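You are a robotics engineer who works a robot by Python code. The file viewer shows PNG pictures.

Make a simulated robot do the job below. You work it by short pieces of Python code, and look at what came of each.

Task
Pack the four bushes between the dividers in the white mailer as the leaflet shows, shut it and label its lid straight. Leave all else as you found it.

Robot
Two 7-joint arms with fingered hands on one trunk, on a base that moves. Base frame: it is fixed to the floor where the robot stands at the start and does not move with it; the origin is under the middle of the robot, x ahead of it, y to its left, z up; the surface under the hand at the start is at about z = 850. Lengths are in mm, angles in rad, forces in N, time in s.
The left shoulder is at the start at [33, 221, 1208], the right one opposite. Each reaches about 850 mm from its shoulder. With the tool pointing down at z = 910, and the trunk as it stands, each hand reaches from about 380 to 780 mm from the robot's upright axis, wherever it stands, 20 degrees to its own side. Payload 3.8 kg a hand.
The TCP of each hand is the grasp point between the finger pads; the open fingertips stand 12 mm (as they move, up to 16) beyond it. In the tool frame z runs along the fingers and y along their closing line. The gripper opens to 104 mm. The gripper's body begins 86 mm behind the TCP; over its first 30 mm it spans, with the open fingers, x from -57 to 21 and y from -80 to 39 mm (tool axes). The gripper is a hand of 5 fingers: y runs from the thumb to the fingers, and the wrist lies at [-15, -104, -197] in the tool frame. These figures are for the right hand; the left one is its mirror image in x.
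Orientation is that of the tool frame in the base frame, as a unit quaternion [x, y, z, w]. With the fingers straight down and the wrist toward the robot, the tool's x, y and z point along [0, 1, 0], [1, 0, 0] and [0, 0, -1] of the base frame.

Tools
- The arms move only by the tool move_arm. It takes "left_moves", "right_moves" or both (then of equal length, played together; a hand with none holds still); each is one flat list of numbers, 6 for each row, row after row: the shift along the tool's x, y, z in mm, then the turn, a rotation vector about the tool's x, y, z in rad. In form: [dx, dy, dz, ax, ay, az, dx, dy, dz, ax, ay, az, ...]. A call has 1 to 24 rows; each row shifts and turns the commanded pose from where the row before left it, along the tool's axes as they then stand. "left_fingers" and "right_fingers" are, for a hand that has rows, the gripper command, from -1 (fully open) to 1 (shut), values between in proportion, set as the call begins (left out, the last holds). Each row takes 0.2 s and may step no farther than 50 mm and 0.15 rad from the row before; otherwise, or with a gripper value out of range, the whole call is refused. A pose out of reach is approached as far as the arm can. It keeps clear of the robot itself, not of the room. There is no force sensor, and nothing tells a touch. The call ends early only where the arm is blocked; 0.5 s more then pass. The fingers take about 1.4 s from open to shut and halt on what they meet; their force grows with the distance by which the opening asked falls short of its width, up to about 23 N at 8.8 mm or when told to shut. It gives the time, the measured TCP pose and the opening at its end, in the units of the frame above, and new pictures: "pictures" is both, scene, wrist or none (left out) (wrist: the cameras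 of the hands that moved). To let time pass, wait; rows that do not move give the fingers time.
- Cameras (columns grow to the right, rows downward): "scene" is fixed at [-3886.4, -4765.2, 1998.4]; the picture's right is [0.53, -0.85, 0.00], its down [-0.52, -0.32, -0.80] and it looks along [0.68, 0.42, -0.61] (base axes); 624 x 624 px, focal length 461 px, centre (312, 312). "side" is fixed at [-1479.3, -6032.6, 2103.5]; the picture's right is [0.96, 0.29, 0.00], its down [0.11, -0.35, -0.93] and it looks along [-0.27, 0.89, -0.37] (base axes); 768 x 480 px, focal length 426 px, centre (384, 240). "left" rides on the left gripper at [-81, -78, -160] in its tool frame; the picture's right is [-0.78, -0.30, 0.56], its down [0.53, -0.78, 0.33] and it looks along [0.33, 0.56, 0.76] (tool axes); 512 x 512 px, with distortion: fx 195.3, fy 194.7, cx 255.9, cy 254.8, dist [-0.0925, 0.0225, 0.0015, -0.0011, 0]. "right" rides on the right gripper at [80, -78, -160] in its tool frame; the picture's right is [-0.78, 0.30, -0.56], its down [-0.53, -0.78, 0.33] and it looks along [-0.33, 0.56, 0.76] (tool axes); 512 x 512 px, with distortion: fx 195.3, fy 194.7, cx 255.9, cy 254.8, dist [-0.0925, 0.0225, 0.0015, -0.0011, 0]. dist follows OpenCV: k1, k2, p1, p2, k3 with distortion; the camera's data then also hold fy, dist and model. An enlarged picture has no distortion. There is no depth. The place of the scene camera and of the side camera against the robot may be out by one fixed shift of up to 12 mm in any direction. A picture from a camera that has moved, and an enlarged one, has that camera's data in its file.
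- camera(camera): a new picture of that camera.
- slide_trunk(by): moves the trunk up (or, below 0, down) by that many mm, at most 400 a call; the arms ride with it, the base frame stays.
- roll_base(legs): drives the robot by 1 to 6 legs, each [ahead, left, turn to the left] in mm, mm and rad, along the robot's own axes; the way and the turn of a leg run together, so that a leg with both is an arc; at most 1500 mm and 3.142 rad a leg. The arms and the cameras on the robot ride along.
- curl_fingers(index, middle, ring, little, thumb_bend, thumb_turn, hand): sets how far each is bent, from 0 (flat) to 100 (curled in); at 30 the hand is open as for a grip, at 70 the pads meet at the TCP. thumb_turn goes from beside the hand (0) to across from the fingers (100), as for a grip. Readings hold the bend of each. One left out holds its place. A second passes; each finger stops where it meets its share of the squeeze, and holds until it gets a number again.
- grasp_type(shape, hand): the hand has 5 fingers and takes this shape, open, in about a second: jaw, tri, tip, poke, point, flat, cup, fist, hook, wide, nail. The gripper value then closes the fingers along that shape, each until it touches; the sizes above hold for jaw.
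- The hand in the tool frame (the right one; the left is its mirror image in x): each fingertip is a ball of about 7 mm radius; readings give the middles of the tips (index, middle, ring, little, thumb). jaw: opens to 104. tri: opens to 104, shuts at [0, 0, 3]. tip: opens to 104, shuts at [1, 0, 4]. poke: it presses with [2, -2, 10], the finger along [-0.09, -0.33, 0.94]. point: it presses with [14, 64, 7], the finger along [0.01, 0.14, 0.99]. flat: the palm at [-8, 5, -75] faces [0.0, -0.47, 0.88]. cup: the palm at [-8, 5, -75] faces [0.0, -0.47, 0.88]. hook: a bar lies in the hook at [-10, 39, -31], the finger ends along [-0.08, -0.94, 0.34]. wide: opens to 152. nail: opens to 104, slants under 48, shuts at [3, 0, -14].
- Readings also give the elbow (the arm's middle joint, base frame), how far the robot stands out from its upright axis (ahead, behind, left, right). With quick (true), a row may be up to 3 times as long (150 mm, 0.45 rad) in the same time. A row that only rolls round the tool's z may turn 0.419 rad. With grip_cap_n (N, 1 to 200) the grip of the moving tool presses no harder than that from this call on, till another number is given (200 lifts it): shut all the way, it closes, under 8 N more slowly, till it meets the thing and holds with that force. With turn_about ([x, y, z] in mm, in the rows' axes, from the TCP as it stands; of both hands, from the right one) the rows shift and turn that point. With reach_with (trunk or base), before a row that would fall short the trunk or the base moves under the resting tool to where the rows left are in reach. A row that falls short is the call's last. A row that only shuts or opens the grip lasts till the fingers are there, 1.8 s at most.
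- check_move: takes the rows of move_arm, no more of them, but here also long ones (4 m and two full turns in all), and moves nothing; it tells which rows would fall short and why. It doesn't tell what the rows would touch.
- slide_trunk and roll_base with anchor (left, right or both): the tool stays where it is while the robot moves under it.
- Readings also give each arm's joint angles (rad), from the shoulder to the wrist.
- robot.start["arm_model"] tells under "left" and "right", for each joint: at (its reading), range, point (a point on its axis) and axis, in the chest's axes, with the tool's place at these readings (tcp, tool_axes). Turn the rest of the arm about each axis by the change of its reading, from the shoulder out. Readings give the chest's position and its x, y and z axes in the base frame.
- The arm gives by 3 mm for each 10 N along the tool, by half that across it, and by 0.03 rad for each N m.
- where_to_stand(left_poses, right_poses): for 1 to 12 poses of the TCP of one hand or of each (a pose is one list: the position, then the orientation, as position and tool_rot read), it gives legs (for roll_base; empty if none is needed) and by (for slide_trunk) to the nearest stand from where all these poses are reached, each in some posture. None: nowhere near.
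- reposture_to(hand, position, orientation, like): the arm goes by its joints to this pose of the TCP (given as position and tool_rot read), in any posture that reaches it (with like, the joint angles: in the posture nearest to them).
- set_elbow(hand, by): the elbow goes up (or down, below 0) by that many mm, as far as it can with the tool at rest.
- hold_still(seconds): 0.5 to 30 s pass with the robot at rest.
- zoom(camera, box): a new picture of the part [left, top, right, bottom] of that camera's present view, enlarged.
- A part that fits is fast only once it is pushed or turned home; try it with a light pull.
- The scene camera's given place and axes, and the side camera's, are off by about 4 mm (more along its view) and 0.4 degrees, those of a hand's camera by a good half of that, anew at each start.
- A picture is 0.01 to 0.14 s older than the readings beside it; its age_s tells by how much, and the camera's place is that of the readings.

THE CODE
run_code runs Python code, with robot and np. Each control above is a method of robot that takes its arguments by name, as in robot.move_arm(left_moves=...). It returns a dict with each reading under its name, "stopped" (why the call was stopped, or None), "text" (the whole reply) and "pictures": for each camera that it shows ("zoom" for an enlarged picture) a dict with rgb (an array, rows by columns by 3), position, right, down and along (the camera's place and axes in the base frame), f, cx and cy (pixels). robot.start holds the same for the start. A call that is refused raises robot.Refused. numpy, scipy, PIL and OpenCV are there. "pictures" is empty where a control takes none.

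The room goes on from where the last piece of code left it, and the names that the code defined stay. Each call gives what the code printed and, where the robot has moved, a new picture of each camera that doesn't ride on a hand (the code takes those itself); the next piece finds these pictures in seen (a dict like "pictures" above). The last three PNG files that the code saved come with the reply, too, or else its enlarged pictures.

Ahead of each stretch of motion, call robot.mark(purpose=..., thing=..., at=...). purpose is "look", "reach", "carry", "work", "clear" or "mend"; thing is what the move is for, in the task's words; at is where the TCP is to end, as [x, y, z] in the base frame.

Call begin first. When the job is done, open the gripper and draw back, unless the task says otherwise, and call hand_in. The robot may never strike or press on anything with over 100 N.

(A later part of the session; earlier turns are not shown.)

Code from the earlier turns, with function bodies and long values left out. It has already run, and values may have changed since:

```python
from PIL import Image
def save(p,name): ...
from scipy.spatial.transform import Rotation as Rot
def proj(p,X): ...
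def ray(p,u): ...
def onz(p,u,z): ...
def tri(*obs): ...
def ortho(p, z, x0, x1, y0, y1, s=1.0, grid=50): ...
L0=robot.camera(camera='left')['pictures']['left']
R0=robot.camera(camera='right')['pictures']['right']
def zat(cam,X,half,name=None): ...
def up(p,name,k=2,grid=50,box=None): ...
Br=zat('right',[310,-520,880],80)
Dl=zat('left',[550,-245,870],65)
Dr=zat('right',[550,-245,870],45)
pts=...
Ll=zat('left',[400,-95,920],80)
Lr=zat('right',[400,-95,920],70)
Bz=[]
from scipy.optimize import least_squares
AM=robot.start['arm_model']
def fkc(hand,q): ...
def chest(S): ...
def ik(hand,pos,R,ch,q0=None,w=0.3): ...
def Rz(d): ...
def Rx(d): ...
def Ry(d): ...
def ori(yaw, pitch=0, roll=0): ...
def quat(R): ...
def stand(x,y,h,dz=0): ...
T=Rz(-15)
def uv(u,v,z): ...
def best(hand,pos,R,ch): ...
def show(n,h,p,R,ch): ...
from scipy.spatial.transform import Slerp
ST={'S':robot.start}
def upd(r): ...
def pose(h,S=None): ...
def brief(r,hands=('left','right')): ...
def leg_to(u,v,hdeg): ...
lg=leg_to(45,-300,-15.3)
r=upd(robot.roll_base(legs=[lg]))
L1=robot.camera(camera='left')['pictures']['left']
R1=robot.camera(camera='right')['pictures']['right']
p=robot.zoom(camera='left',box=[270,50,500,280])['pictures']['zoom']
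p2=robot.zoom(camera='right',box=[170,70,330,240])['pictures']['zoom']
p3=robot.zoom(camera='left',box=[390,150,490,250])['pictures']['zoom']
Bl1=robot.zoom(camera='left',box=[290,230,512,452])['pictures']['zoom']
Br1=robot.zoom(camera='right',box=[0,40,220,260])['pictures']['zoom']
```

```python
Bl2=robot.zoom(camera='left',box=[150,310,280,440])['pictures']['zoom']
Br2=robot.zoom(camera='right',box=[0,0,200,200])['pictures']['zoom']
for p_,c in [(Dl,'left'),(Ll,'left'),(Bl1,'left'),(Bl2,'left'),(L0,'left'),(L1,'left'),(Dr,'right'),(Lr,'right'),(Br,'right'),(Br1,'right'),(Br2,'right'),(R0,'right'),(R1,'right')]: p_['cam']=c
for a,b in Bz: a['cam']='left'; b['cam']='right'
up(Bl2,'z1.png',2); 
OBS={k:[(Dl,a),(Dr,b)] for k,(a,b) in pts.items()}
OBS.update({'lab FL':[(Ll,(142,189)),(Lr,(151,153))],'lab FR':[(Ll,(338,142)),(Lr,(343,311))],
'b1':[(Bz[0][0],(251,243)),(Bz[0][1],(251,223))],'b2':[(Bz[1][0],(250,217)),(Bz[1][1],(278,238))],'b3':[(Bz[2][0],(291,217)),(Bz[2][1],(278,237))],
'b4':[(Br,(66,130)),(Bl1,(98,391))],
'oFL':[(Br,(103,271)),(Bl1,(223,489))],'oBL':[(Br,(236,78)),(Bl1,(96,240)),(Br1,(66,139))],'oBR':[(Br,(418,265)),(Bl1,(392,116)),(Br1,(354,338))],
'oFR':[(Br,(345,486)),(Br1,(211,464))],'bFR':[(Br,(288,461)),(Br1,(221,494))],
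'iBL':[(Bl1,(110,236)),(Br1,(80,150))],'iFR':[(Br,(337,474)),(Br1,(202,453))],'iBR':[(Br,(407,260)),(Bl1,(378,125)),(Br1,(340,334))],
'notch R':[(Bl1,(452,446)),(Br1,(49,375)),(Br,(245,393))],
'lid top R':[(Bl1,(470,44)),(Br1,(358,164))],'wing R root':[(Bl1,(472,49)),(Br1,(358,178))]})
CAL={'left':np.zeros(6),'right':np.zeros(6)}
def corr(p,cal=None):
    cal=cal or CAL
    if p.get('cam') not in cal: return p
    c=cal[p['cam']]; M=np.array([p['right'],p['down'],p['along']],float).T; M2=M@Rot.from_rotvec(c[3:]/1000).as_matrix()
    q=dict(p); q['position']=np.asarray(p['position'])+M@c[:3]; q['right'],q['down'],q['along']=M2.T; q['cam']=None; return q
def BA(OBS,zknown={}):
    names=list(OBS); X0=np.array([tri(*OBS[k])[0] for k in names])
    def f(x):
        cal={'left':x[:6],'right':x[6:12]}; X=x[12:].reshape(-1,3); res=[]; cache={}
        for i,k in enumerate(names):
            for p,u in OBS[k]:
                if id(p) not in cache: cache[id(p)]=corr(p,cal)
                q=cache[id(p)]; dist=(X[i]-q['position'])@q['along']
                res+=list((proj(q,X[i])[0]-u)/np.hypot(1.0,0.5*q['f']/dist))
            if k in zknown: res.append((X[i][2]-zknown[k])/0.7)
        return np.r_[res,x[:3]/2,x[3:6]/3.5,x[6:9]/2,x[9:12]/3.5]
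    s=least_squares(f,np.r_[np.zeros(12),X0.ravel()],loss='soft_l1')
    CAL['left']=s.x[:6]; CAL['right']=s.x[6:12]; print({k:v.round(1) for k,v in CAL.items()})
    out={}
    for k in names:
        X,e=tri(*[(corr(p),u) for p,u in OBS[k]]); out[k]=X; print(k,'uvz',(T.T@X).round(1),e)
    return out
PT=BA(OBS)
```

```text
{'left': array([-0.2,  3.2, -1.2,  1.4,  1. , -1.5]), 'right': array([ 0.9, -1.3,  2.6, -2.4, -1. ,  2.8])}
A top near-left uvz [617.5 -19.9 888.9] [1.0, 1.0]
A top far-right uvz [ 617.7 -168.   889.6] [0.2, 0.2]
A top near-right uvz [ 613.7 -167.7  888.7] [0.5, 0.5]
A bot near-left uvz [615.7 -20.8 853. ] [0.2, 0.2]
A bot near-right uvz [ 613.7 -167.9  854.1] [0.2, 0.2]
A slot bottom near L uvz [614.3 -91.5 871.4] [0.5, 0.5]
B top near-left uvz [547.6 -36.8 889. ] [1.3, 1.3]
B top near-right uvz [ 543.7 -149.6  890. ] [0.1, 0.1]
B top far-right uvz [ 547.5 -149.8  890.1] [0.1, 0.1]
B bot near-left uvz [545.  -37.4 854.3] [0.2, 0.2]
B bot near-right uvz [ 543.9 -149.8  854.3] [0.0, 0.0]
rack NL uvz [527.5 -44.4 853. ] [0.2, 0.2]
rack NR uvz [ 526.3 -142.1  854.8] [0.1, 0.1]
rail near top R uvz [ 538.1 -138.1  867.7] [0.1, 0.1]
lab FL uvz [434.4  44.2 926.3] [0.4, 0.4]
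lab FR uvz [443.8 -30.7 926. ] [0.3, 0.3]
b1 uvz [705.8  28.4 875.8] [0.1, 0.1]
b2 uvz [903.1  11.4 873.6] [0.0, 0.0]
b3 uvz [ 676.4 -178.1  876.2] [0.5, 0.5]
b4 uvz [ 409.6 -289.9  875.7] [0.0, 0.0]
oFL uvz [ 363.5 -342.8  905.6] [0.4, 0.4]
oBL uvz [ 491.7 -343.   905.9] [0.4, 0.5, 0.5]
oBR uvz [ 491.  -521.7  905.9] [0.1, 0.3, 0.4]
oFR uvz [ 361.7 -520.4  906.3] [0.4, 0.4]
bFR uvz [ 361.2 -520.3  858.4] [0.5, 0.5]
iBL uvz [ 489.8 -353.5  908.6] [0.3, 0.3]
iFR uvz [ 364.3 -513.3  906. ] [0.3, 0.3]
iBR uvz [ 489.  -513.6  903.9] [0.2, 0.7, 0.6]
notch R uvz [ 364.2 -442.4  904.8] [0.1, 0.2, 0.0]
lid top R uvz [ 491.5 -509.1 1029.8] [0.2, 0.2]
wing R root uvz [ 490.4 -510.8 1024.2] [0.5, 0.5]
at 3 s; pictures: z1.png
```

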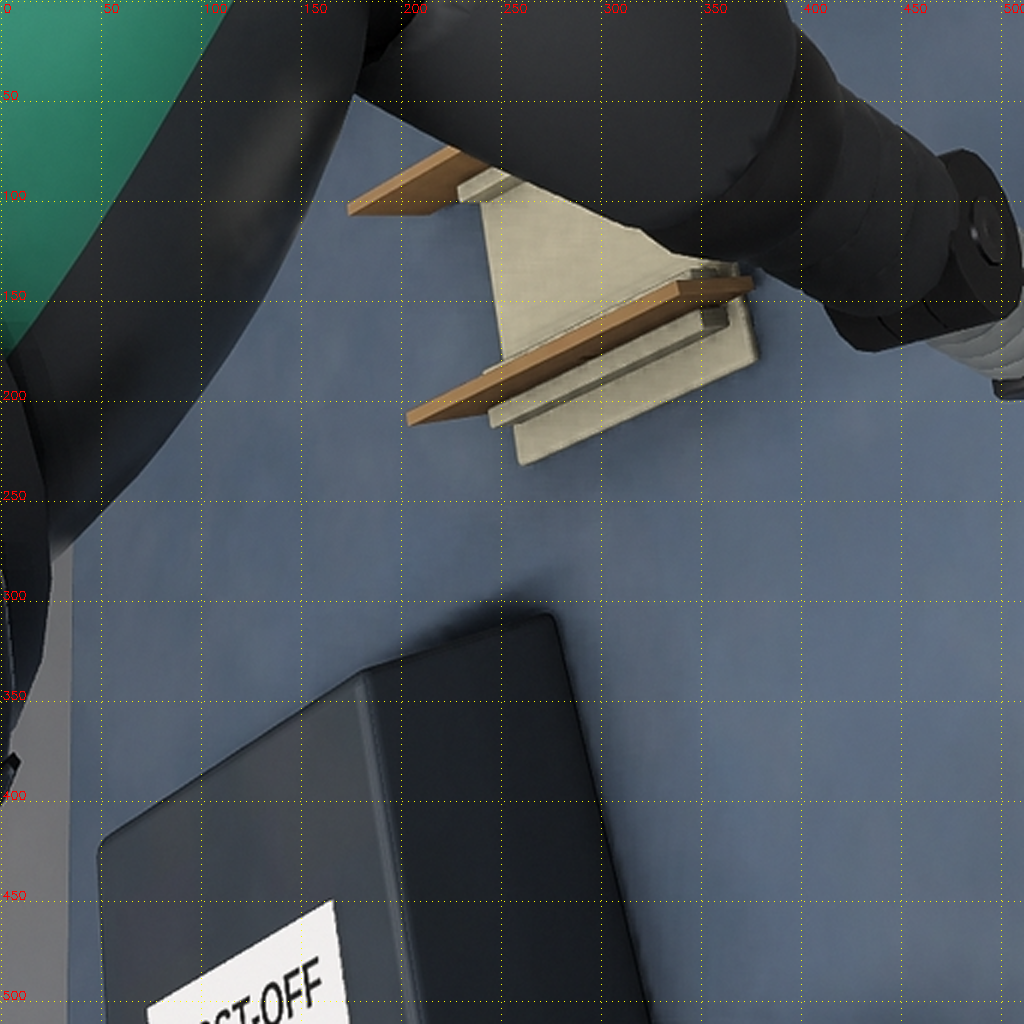

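```python
for p_ in (Dl,Ll,L0,Bz[0][0],Bz[1][0],Bz[2][0]): p_['view']='L0'
for p_ in (Dr,Lr,Br,R0,Bz[0][1],Bz[1][1],Bz[2][1]): p_['view']='R0'
for p_ in (Bl1,Bl2,L1): p_['view']='L1'
for p_ in (Br1,Br2,R1): p_['view']='R1'
for k,u in {'A top near-left':(175,107),'B top near-left':(204,212),'B top near-right':(339,147),'rack NL':(259,232),'rack NR':(379,179),'lab FR':(166,450),'lab FL':(74,504)}.items(): OBS[k].append((Bl2,u))
VW={}
def corr(p,cal=None,vw=None):
    cal=cal or CAL; vw=VW if vw is None else vw
    if p.get('cam') not in cal: return p
    c=cal[p['cam']]+vw.get(p.get('view'),0); M=np.array([p['right'],p['down'],p['along']],float).T; M2=M@Rot.from_rotvec(c[3:]/1000).as_matrix()
    q=dict(p); q['position']=np.asarray(p['position'])+M@c[:3]; q['right'],q['down'],q['along']=M2.T; q['cam']=None; return q
def BA(OBS,zknown={},sp=0.6,sr=2.0,verbose=True):
    names=list(OBS); X0=np.array([tri(*OBS[k])[0] for k in names]); views=sorted({p['view'] for k in names for p,u in OBS[k]}); nv=len(views)
    def unpack(x): return {'left':x[:6],'right':x[6:12]},{v:x[13+6*i:19+6*i] for i,v in enumerate(views)},x[13+6*nv:].reshape(-1,3)
    def f(x):
        cal,vw,X=unpack(x); res=[]; cache={}
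        for i,k in enumerate(names):
            for p,u in OBS[k]:
                if id(p) not in cache: cache[id(p)]=corr(p,cal,vw)
                q=cache[id(p)]; dist=(X[i]-q['position'])@q['along']
                res+=list((proj(q,X[i])[0]-u)/np.hypot(1.0,0.5*q['f']/dist))
            if k in zknown: res.append((X[i][2]-x[12]-zknown[k])/0.5)
        return np.r_[res,x[:3]/2,x[3:6]/3.5,x[6:9]/2,x[9:12]/3.5,(x[12]-850)/3,(x[13:13+6*nv].reshape(-1,6)/[sp,sp,sp,sr,sr,sr]).ravel()]
    s=least_squares(f,np.r_[np.zeros(12),850,np.zeros(6*nv),X0.ravel()],loss='soft_l1')
    cal,vw,X=unpack(s.x); CAL.update(cal); VW.update(vw); print({k:v.round(1) for k,v in CAL.items()},'z0',s.x[12].round(1),'cost',round(s.cost,1)); print({k:v.round(1) for k,v in vw.items()})
    out={}
    for k in names:
        X,e=tri(*[(corr(p),u) for p,u in OBS[k]]); out[k]=X
        if verbose: print(k,'uvz',(T.T@X).round(1),e)
    return out
ZK={'b1':28,'b2':28,'b3':28,'b4':28,'bFR':0.5}
PT=BA(OBS,ZK)
```

```text
{'left': array([-0.4,  2.4, -0.8,  2.1, -0.6,  0.4]), 'right': array([ 0.8, -0.7,  3.3,  1.5, -0.7,  3.5])} z0 850.9 cost 24.3
{'L0': array([ 0.1,  0. , -0.2,  1.2,  0.9, -0.1]), 'L1': array([-0.2,  0.1,  0.1, -0.5, -1.2,  0.2]), 'R0': array([-0.2, -0.2,  0.1,  0.9, -0.7,  1.8]), 'R1': array([ 0.2,  0.1,  0.1, -0.4,  0.5, -0.5])}
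A top near-left uvz [616.3 -19.9 891.8] [1.6, 0.8, 0.8]
A top far-right uvz [ 617.5 -167.2  891.5] [0.2, 0.2]
A top near-right uvz [ 613.5 -166.8  890.6] [0.5, 0.5]
A bot near-left uvz [615.3 -20.6 855.8] [0.1, 0.1]
A bot near-right uvz [ 613.4 -166.8  856.2] [0.2, 0.2]
A slot bottom near L uvz [614.1 -91.  873.6] [0.4, 0.4]
B top near-left uvz [546.8 -36.6 891.9] [2.0, 1.1, 1.0]
B top near-right uvz [ 544.2 -148.7  891.4] [0.3, 0.2, 0.5]
B top far-right uvz [ 547.7 -149.   891.5] [0.1, 0.1]
B bot near-left uvz [545.1 -37.  856.4] [0.0, 0.0]
B bot near-right uvz [ 544.1 -148.9  856. ] [0.0, 0.0]
rack NL uvz [527.9 -43.8 855.6] [0.2, 0.4, 0.6]
rack NR uvz [ 527.3 -141.8  854.4] [0.3, 1.2, 1.0]
rail near top R uvz [ 538.4 -137.2  869.3] [0.1, 0.1]
lab FL uvz [435.2  44.6 927.4] [0.1, 0.1, 0.1]
lab FR uvz [444.5 -30.2 926.9] [0.1, 0.1, 0.1]
b1 uvz [704.2  28.  879.4] [0.0, 0.0]
b2 uvz [898.3  10.7 878.6] [0.2, 0.2]
b3 uvz [ 675.6 -177.1  878.5] [0.5, 0.5]
b4 uvz [ 410.7 -288.5  875.6] [0.2, 0.2]
oFL uvz [ 364.6 -341.5  905.3] [0.5, 0.5]
oBL uvz [ 493.1 -341.9  904.8] [0.2, 0.6, 0.6]
oBR uvz [ 492.6 -521.3  904. ] [0.2, 0.7, 0.8]
oFR uvz [ 363.1 -520.1  903.7] [0.5, 0.5]
bFR uvz [ 362.8 -520.   855.4] [0.6, 0.6]
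iBL uvz [ 491.3 -352.1  906.9] [0.1, 0.1]
iFR uvz [ 365.6 -513.   903.4] [0.2, 0.2]
iBR uvz [ 490.6 -513.2  902. ] [0.2, 0.4, 0.3]
notch R uvz [ 365.2 -441.6  902.9] [0.3, 0.3, 0.4]
lid top R uvz [ 492.7 -508.8 1028.8] [0.1, 0.1]
wing R root uvz [ 491.6 -510.6 1023.2] [0.3, 0.3]
at 3 s; pictures: none, as the robot has not moved
```

```python
def dense(p0,R0,wps,blend=40):
    # wps: (pos,R,speed mm/row[,blend])
    P=[np.array(p0,float)]+[np.array(w[0],float) for w in wps]; Rs=Rot.from_matrix([R0]+[w[1] for w in wps]); V=[w[2] for w in wps]
    n=len(wps); L=[max(np.linalg.norm(P[i+1]-P[i]),1e-6) for i in range(n)]
    sl=Slerp(np.arange(n+1),Rs)
    def lin(s):
        i=min(int(s),n-1); return P[i]+(P[i+1]-P[i])*(s-i)
    ss=np.linspace(0,n,n*120+1); pos=np.array([lin(s) for s in ss]); rs=sl(ss); q=rs.as_matrix()
    for i in range(1,n):
        b=wps[i-1][3] if len(wps[i-1])>3 else blend
        if b<=0: continue
        a0=min(b/L[i-1],.48); a1=min(b/L[i],.48); A=lin(i-a0); B=lin(i+a1); Ra=sl(i-a0); Rb=sl(i+a1); Rm=Rs[i]
        va=(Rm.inv()*Ra).as_rotvec(); vb=(Rm.inv()*Rb).as_rotvec()
        for k in np.where((ss>i-a0)&(ss<i+a1))[0]:
            t=0.5*(ss[k]-(i-a0))/a0 if ss[k]<i else .5+.5*(ss[k]-i)/a1
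            pos[k]=(1-t)**2*A+2*t*(1-t)*P[i]+t*t*B; q[k]=(Rm*Rot.from_rotvec((1-t)**2*va+t*t*vb)).as_matrix()
    v=np.array([V[min(int(s-1e-9),n-1)] for s in ss[1:]],float)
    return pos,Rot.from_matrix(q),v
def timed(p0,R0,wps,acc=18,wmax=0.135):
    pos,rs,v=dense(p0,R0,wps)
    dp=np.linalg.norm(np.diff(pos,axis=0),axis=1); dr=(rs[:-1].inv()*rs[1:]).magnitude()
    ds=np.maximum(np.maximum(dp,dr*np.minimum(v,46)/wmax),1e-6); vv=np.minimum(v,46.)
    v0=2.
    for k in range(len(ds)): vv[k]=min(vv[k],np.sqrt(v0*v0+2*acc*ds[k])); v0=vv[k]
    v0=2.
    for k in range(len(ds)-1,-1,-1): vv[k]=min(vv[k],np.sqrt(v0*v0+2*acc*ds[k])); v0=vv[k]
    t=np.r_[0,np.cumsum(ds/vv)]
    return t,pos,rs
def sample(tp,n):
    t,pos,rs=tp; tt=np.linspace(0,t[-1],n+1); tt[-1]=t[-1]
    return np.stack([np.interp(tt,t,pos[:,i]) for i in range(3)],-1),Slerp(t,rs)(tt).as_matrix()
def torows(P,Rm):
    return [np.r_[Rm[i].T@(P[i+1]-P[i]),Rot.from_matrix(Rm[i].T@Rm[i+1]).as_rotvec()] for i in range(len(P)-1)]
CMD={}; LOG=[]
def plan(left=None,right=None,cmd=False,nmin=1):
    tps={}
    for h,w in (('left',left),('right',right)):
        if w:
            p0,R0=CMD[h] if (cmd is True or cmd==h) else pose(h); tps[h]=timed(p0,R0,w)
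    n=max(nmin,max(int(np.ceil(tp[0][-1])) for tp in tps.values()))
    return {h:sample(tp,n) for h,tp in tps.items()}
def sim(pl):
    ch=chest(ST['S'])
    for h,(P,Rm) in pl.items():
        q=np.array(ST['S'][h+'_joint angles']); rg=np.array(AM[h]['range']); worst=0; mg=9; els=[]
        for p,R in zip(P[1:],Rm[1:]):
            q,e,el=ik(h,p,R,ch,q); worst=max(worst,e); m=np.minimum(q-rg[:,0],rg[:,1]-q); 
            if m.min()<mg: mg=m.min(); j=m.argmin()+1
            els.append(T.T@el)
        els=np.array(els); print(h,'rows',len(P)-1,'ik err',round(worst,1),'margin',round(mg,2),'j',j,'elbow low',els[els[:,2].argmin()].round(0),'end',els[-1].round(0),q.round(2))
def chk(pl):
    kw={h+'_moves':[float(x) for r in torows(*pr)[:24] for x in r] for h,pr in pl.items()}
    print(robot.check_move(**kw)['text'][:600])
def run(pl,lf=None,rf=None,cap=None,quiet=False,**extra):
    rows={h:torows(*pr) for h,pr in pl.items()}; n=len(next(iter(rows.values())))
    for s in range(0,n,24):
        kw={h+'_moves':[float(x) for r in rw[s:s+24] for x in r] for h,rw in rows.items()}
        if s==0:
            if lf is not None: kw['left_fingers']=lf
            if rf is not None: kw['right_fingers']=rf
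            if cap is not None: kw['grip_cap_n']=cap
        r=upd(robot.move_arm(**kw,**extra)); LOG.append(r['text'])
        if r['stopped']: print('STOPPED',r['stopped']); print(r['text'][:500]); break
    for h,(P,Rm) in pl.items():
        CMD[h]=(P[-1],Rm[-1]); p,R=pose(h)
        print(h,'rows',n,'err uvz',(T.T@(p-P[-1])).round(1),'rot err deg',np.degrees(T.T@Rot.from_matrix(R@Rm[-1].T).as_rotvec()).round(2))
    if not quiet: brief(r,tuple(pl))
    return r
def grip(h,g,cap=None,n=1):
    kw={h+'_moves':[0.]*6*n,h+'_fingers':g}
    if cap: kw['grip_cap_n']=cap
    r=upd(robot.move_arm(**kw)); print(h,'gap',r[h+'_finger_gap'],'bend',r[h+'_bend'],'tips',r[h+'_fingertips'],r['stopped'],'uvz',(T.T@pose(h)[0]).round(1)); return r
def G(mm): return float(1-mm/52)
NV=[10]
def shot(cam,X=None,half=None,box=None,name=None,k=2,grid=50):
    base=robot.camera(camera=cam)['pictures'][cam]
    if X is not None:
        u=proj(base,X)[0]; H,W=base['rgb'].shape[:2]; a=W/H if cam=='side' else 1
        cx=min(max(u[0],half*a),W-half*a); cy=min(max(u[1],half),H-half); box=[int(round(cx-half*a)),int(round(cy-half)),int(round(cx+half*a)),int(round(cy+half))]
    p=base if box is None else robot.zoom(camera=cam,box=box)['pictures']['zoom']
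    p['cam']=cam; p['view']=cam[0]+str(np.round(base['position'],0).astype(int).tolist())
    if name: up(p,name,k,grid)
    return p
pA=uv(616.6,-71,884); RA=ori(-15.8)
pl=plan(left=[(uv(585,-220,1050),ori(-15.5),46),(pA+[0,0,60],RA,40)]); sim(pl)
robot.mark(purpose='reach',thing='divider with the slot up',at=pA.tolist())
run(pl)
r=upd(robot.grasp_type(shape='tri',hand='left')); print(r['left_fingertips'],r['left_bend'])
L2=shot('left',name='l.png',k=1.5,grid=0); Al2=shot('left',uv(580,-92,875),85,name='z1.png')
```

```text
left rows 10 ik err 0.0 margin 0.02 j 6 elbow low [235.  29. 985.] end [235.  29. 985.] [ 0.57  0.43 -0.22  1.79  0.38 -1.52  0.28]
left rows 10 err uvz [-0.9 -0.1 -0.4] rot err deg [0.07 0.09 0.2 ]
t 5.8 stopped None base [-29.7, -307.8, -0.264] chest [-36.8, -306.1, 1210.6]
  left xyz [ 576.3 -228.   943.6] uvz [615.7 -71.1 943.6] gap 103.6 elbow uv [ 238.   86. 1025.] q [ 0.66  0.65 -0.45  1.79  0.56 -1.43  0.48]
[[-8.0, 57.1, 3.1], [9.6, 59.3, 2.9], [25.2, -6.9, -52.5], [37.0, -8.5, -57.0], [-0.7, -58.6, 2.0]] [31.0, 30.0, 93.0, 93.0, 30.0, 97.0]
at 7 s; pictures: scene, side, l.png, z1.png
```

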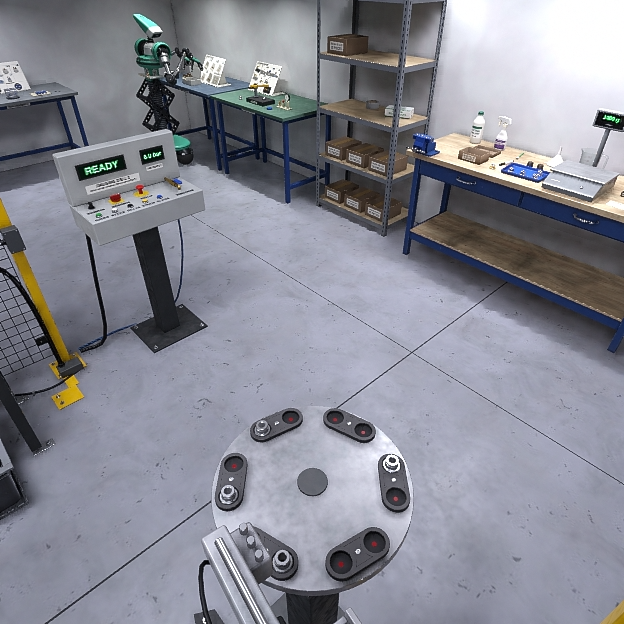

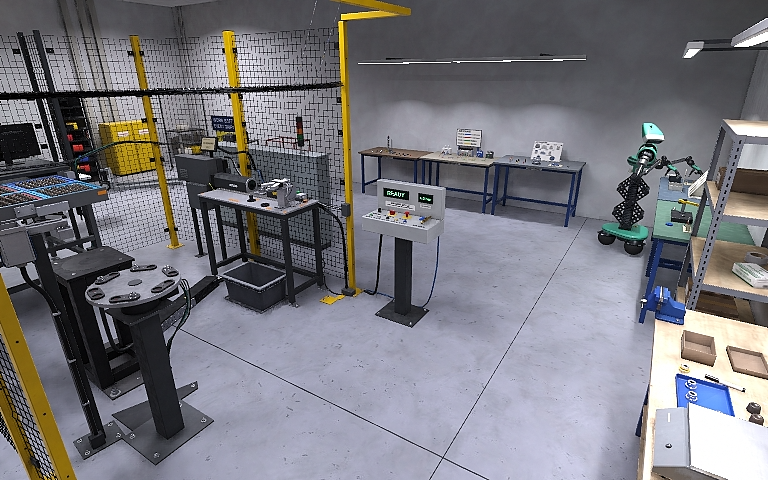

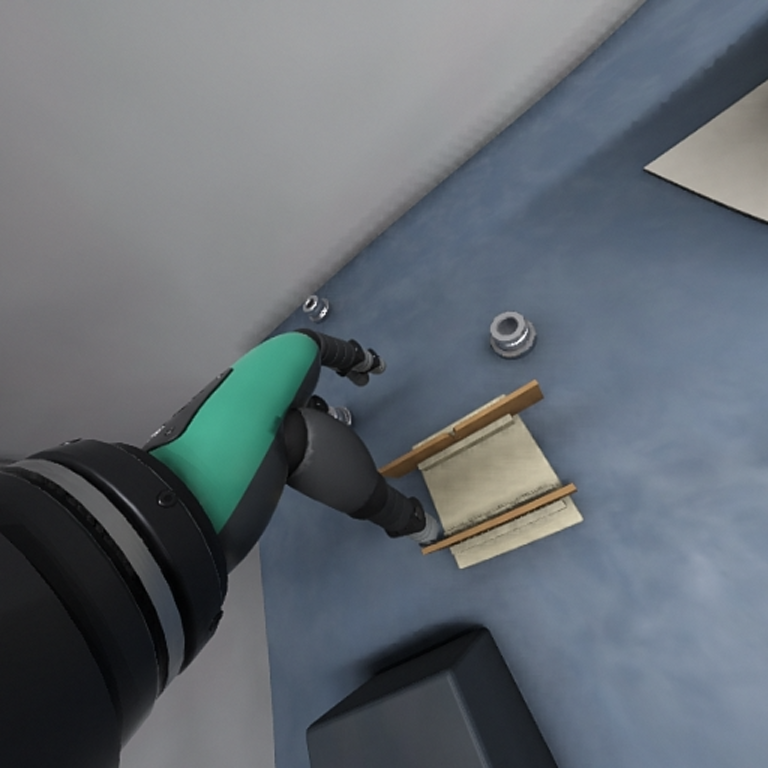

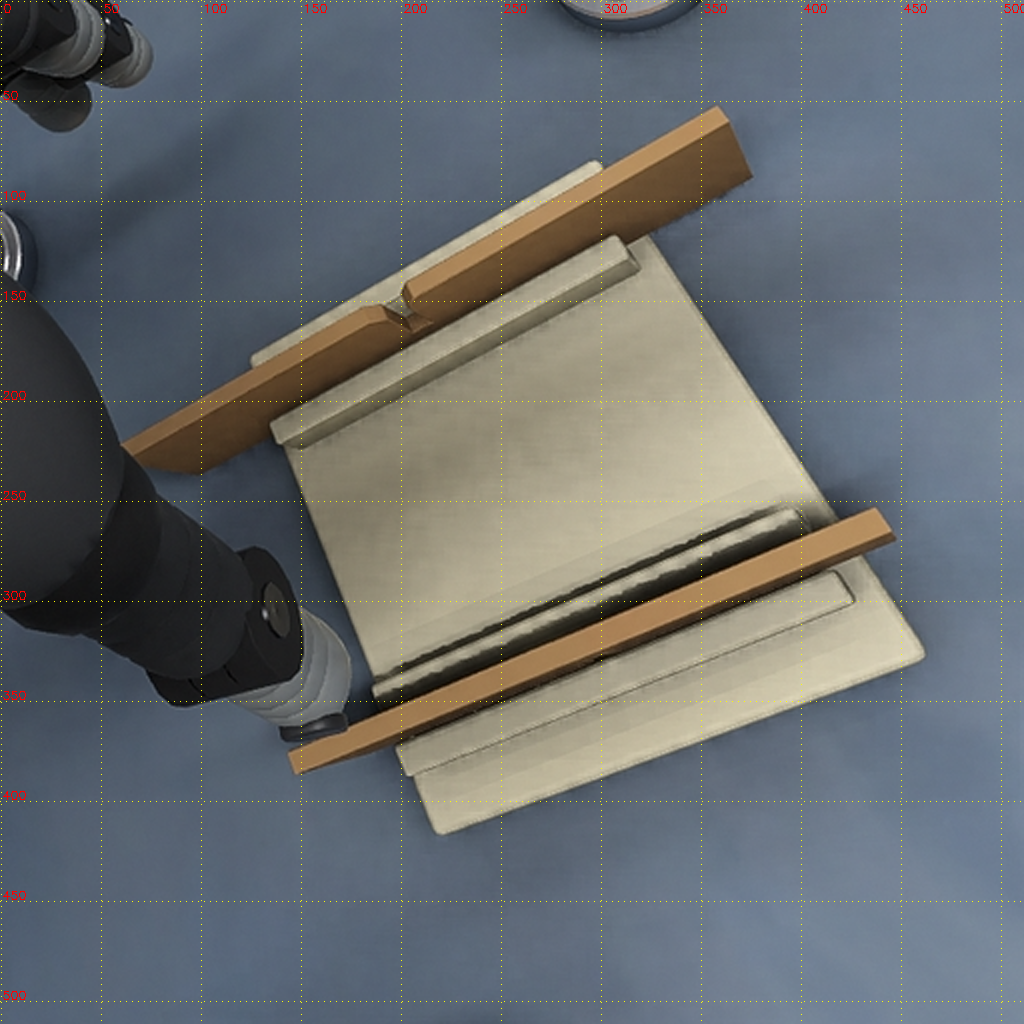

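```python
for k,u in {'A top far-right':(358,53),'A top near-right':(364,61),'A bot near-right':(375,87),'A bot near-left':(97,237),'B top near-left':(148,386),'B top far-right':(437,253),'B top near-right':(444,263),'rack NL':(219,417),'rack NR':(462,328)}.items(): OBS[k].append((Al2,u))
OBS['B top near-left']=[o for o in OBS['B top near-left'] if o[0] is not Dl]+[(Dl,(144,380))]
OBS['A top near-left']=[o for o in OBS['A top near-left'] if o[0] is not Dl]+[(Dl,(46,269))]
c3=shot('left',PT['b3'],24); c2=shot('left',PT['b2'],24)
up({'rgb':np.hstack([c3['rgb'],c2['rgb']])},'z1.png',1,32)
PT=BA(OBS,ZK)
```

```text
{'left': array([-0.9,  2.4, -0.8,  1.6,  0.5,  0.8]), 'right': array([ 0.6, -0.4,  3. ,  1.8, -0.5,  3. ])} z0 850.8 cost 22.1
{'L0': array([ 0.1,  0. , -0.3,  0.9,  0.8,  0.1]), 'L1': array([-0. ,  0.2,  0.2, -1.1, -0.6, -0.6]), 'R0': array([-0.2, -0.1,  0.1,  0.9, -0.7,  1.3]), 'R1': array([ 0.3,  0.1,  0.1, -0.3,  0.5, -0.4]), 'l[479, -285, 1103]': array([-0.2, -0.1,  0. ,  0.7,  0. ,  0.7])}
A top near-left uvz [614.7 -19.8 891. ] [0.5, 0.3, 0.6]
A top far-right uvz [ 616.8 -167.1  891.5] [0.2, 0.3, 0.3]
A top near-right uvz [ 613.1 -166.8  890.4] [0.6, 0.6, 0.1]
A bot near-left uvz [614.8 -20.2 856.1] [0.2, 0.6, 0.8]
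A bot near-right uvz [ 613.4 -166.9  855.8] [0.2, 0.4, 0.3]
A slot bottom near L uvz [613.8 -90.9 873.3] [0.3, 0.3]
B top near-left uvz [544.9 -36.9 891.4] [0.2, 0.3, 0.5, 0.2]
B top near-right uvz [ 544.  -148.9  891.1] [0.3, 0.3, 0.3, 0.5]
B top far-right uvz [ 547.4 -149.1  891.2] [0.0, 0.1, 0.0]
B bot near-left uvz [544.9 -36.8 855.9] [0.1, 0.1]
B bot near-right uvz [ 543.8 -148.9  855.7] [0.1, 0.1]
rack NL uvz [527.3 -43.9 855.2] [0.3, 0.3, 0.6, 0.6]
rack NR uvz [ 526.7 -141.8  854.4] [0.4, 1.1, 1.1, 0.4]
rail near top R uvz [ 538.  -137.3  869. ] [0.2, 0.2]
lab FL uvz [434.8  44.9 926.7] [0.1, 0.0, 0.1]
lab FR uvz [444.  -30.1 926.4] [0.1, 0.1, 0.2]
b1 uvz [703.9  28.2 879.1] [0.2, 0.2]
b2 uvz [897.5  10.8 878.7] [0.1, 0.1]
b3 uvz [ 675.2 -177.1  878.4] [0.5, 0.5]
b4 uvz [ 410.2 -288.7  875.8] [0.2, 0.2]
oFL uvz [ 364.1 -341.6  905.6] [0.5, 0.5]
oBL uvz [ 492.6 -342.   904.9] [0.2, 0.6, 0.6]
oBR uvz [ 492.2 -521.2  904.2] [0.2, 0.7, 0.8]
oFR uvz [ 362.8 -520.2  903.9] [0.5, 0.5]
bFR uvz [ 362.4 -520.1  855.7] [0.7, 0.7]
iBL uvz [ 490.8 -352.2  907. ] [0.1, 0.1]
iFR uvz [ 365.3 -513.1  903.7] [0.1, 0.1]
iBR uvz [ 490.2 -513.1  902.3] [0.2, 0.4, 0.3]
notch R uvz [ 364.8 -441.6  903.1] [0.4, 0.3, 0.4]
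lid top R uvz [ 492.4 -508.7 1028.8] [0.1, 0.1]
wing R root uvz [ 491.3 -510.4 1023.2] [0.4, 0.4]
at 7 s; pictures: z1.png
```

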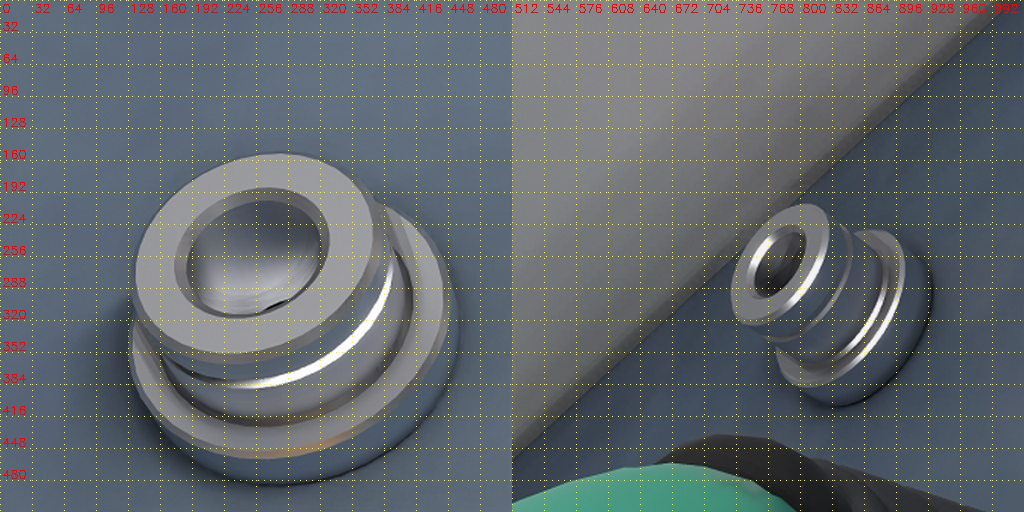

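```python
OBS['b3'].append((c3,(253,253))); OBS['b2'].append((c2,(267,263)))
pA=uv(616.0,-72,884); RA=ori(-15.6)
pl=plan(left=[(pA,RA,14)],nmin=6)
run(pl,lf=G(28))
r=grip('left',1,cap=10)
GA=pose('left')
Al3=shot('left',uv(616,-100,880),75,name='z1.png')
p=shot('side',uv(616,-92,910),8,name='z2.png',k=1.2,grid=0)
```

```text
left rows 6 err uvz [ 2.8  0.1 -2.6] rot err deg [0.07 0.09 0.  ]
t 8.4 stopped None base [-29.7, -307.8, -0.264] chest [-36.8, -306.1, 1210.6]
  left xyz [ 579.1 -229.6  881.4] uvz [618.8 -71.9 881.4] gap 28.4 elbow uv [ 221.   76. 1006.] q [ 0.58  0.63 -0.48  1.72  0.49 -1.29  0.48]
left gap 0.4 bend [70.0, 70.0, 96.0, 97.0, 69.0, 100.0] tips [[-8.2, 7.6, 3.3], [9.4, 7.1, 4.2], [25.2, -6.8, -55.8], [36.1, -8.0, -63.1], [0.1, -7.3, 2.3]] None uvz [618.8 -71.8 881.6]
at 10 s; pictures: scene, side, z1.png, z2.png
```

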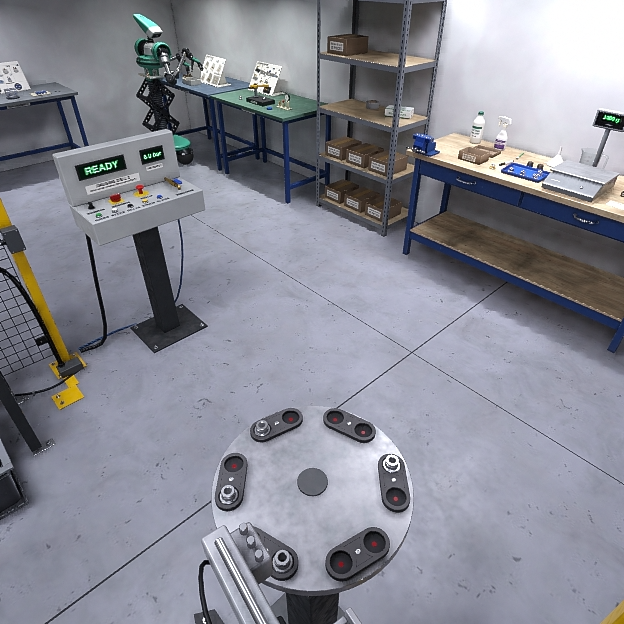

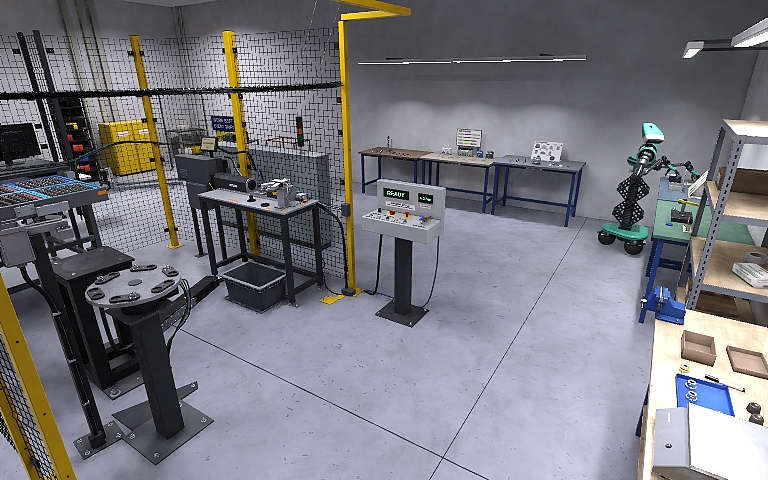

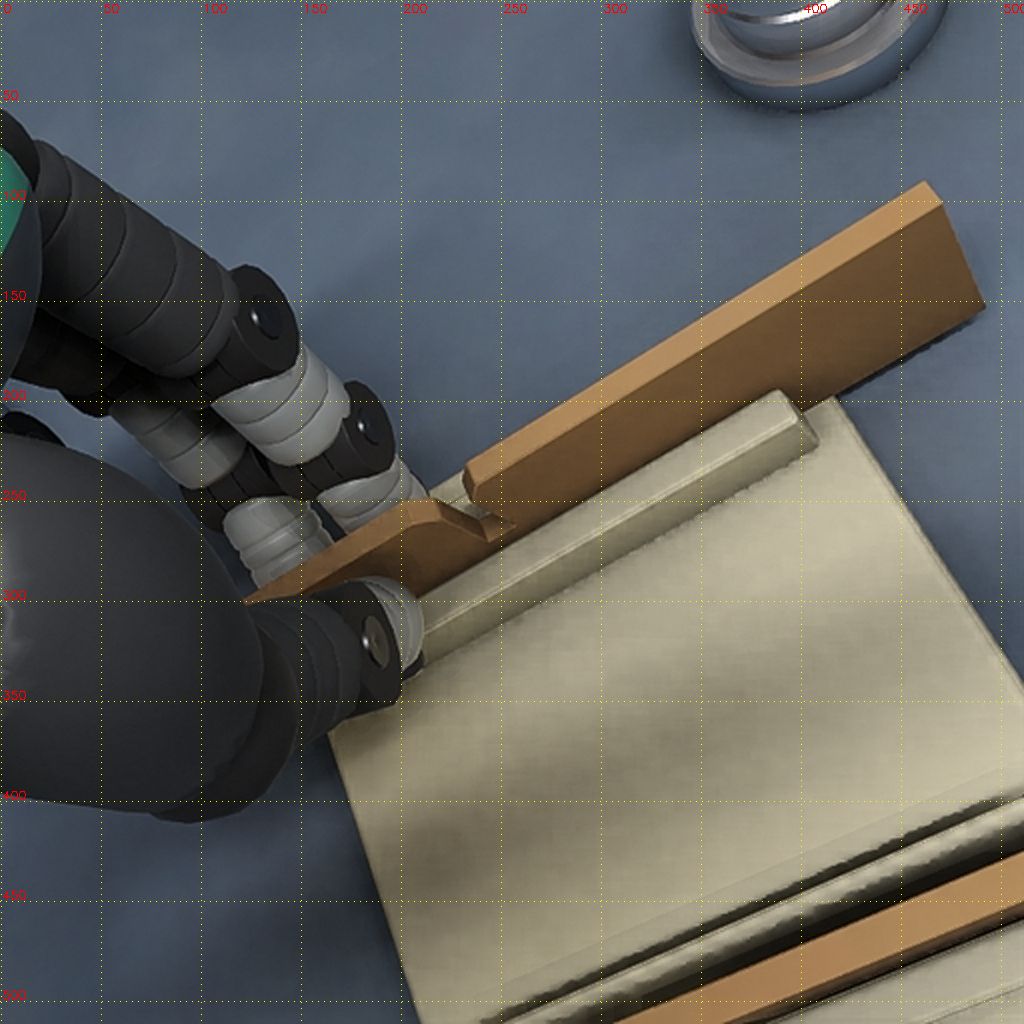

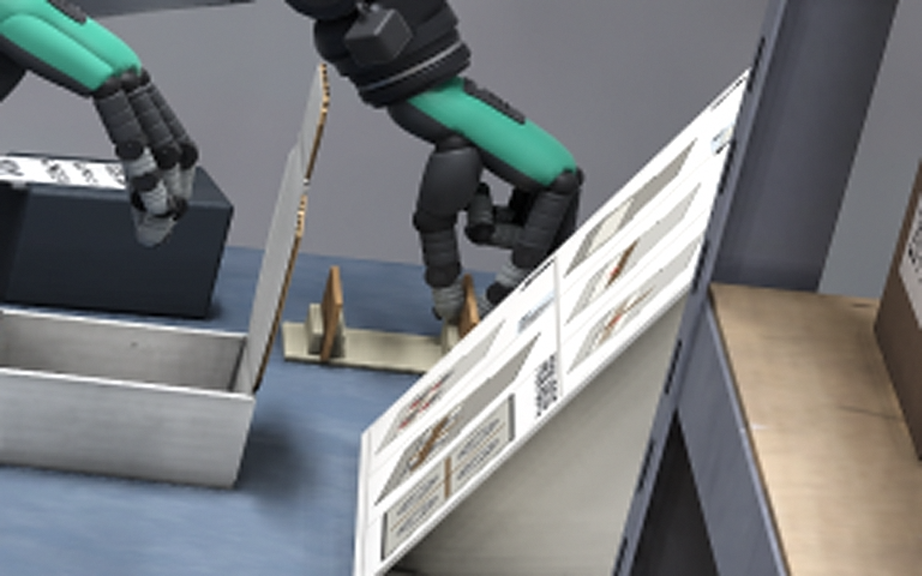

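```python
def onplane(p,u,X0,n):
    o,d=ray(corr(p),u); return o+d*((np.asarray(X0)-o)@n)/(d@n)
def oz(p,u,z): return (T.T@onz(corr(p),u,z)).round(1)
for k in ['A top far-right','A top near-right','A bot near-right','A slot bottom near L']: print(k,proj(corr(Al3),PT[k])[0].round(0))
print(oz(Al3,(462,91),891),oz(Al3,(471,102),891),oz(Al3,(492,153),855.7),oz(Al3,(123,300),891),oz(Al3,(232,232),891),oz(Al3,(241,243),891))
print(LOG[-1])
```

```text
A top far-right [457.  93.]
A top near-right [465. 106.]
A bot near-right [488. 154.]
A slot bottom near L [242. 271.]
[ 616.6 -168.2  891. ] [ 612.9 -168.2  891. ] [ 613.2 -167.9  855.7] [617.7 -58.8 891. ] [617.5 -99.3 891. ] [ 613.2 -100.4  891. ]
t: 8.4
left_position: [579.1, -229.6, 881.4]
left_tool_rot: [0.797, 0.605, 0.0, -0.001]
left_finger_gap: 28.4
left_shape: tri
left_bend: [60.0, 60.0, 95.0, 96.0, 59.0, 100.0]
left_fingertips: [[-8.5, 20.3, 3.8], [8.2, 19.8, 4.6], [24.1, -6.5, -54.9], [36.2, -8.2, -61.3], [0.1, -22.3, 3.1]]
left_joint angles: [0.578, 0.634, -0.478, 1.721, 0.494, -1.288, 0.483]
left_elbow: [233.6, 16.3, 1006.3]
right_position: [164.2, -767.5, 1035.1]
right_tool_rot: [0.793, 0.609, -0.001, 0.0]
right_finger_gap: 103.8
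right_shape: jaw
right_bend: [30.0, 30.0, 30.0, 30.0, 30.0, 97.0]
right_fingertips: [[6.4, 57.9, 2.0], [-10.6, 59.4, 3.5], [-27.6, 59.0, -0.1], [-42.9, 57.0, -19.6], [0.0, -58.7, 1.2]]
right_joint angles: [-0.225, 0.609, 0.908, 2.503, 1.058, -1.812, 0.075]
right_elbow: [-152.9, -697.3, 987.1]
left joints allow a turn about the tool's z of: [2.094, -2.443]
trunk travel left (down, up): [-283.0, 174.0]
robot x, y, heading: [-29.7, -307.8, -0.264]
stands out: [627.0, 337.0, 461.0, 474.0]
chest position: [-36.8, -306.1, 1210.6]
chest axes: [[0.9628, -0.2578, -0.0808], [0.2587, 0.966, 0.0], [0.078, -0.0209, 0.9967]]
at 10 s; pictures: none, as the robot has not moved
```

```python
p0,R0_=pose('left'); RAb=ori(-15.4)
hov=uv(428,-410,945)
pl=plan(left=[(p0+[0,0,55],R0_,22,25),(uv(470,-150,975),RAb,46,70),(uv(415,-300,975),RAb,46,60),(hov,RAb,40)]); sim(pl)
robot.mark(purpose='carry',thing='divider with the slot up',at=uv(431,-410,881).tolist())
run(pl)
La=shot('left',uv(428,-440,890),110,name='z1.png'); Ra=shot('right',uv(428,-425,905),85,name='z2.png')
p=shot('side',uv(428,-430,930),10,name='z3.png',k=1.2,grid=0)
```

```text
left rows 14 ik err 0.0 margin 0.01 j 6 elbow low [237.  20. 980.] end [ 296.  -96. 1006.] [ 0.86  0.05 -1.2   1.95  0.15 -1.94  1.24]
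left rows 14 err uvz [-1.4 -0.3  0.9] rot err deg [-0.18  0.14 -0.13]
t 13.4 stopped None base [-29.7, -307.8, -0.264] chest [-36.9, -306.0, 1210.8]
  left xyz [ 305.9 -506.7  945.9] uvz [ 426.6 -410.3  945.9] gap 0.7 elbow uv [ 313.  -86. 1022.] q [ 0.93  0.08 -1.25  1.96  0.24 -1.93  1.32]
at 13 s; pictures: scene, side, z1.png, z2.png, z3.png
```

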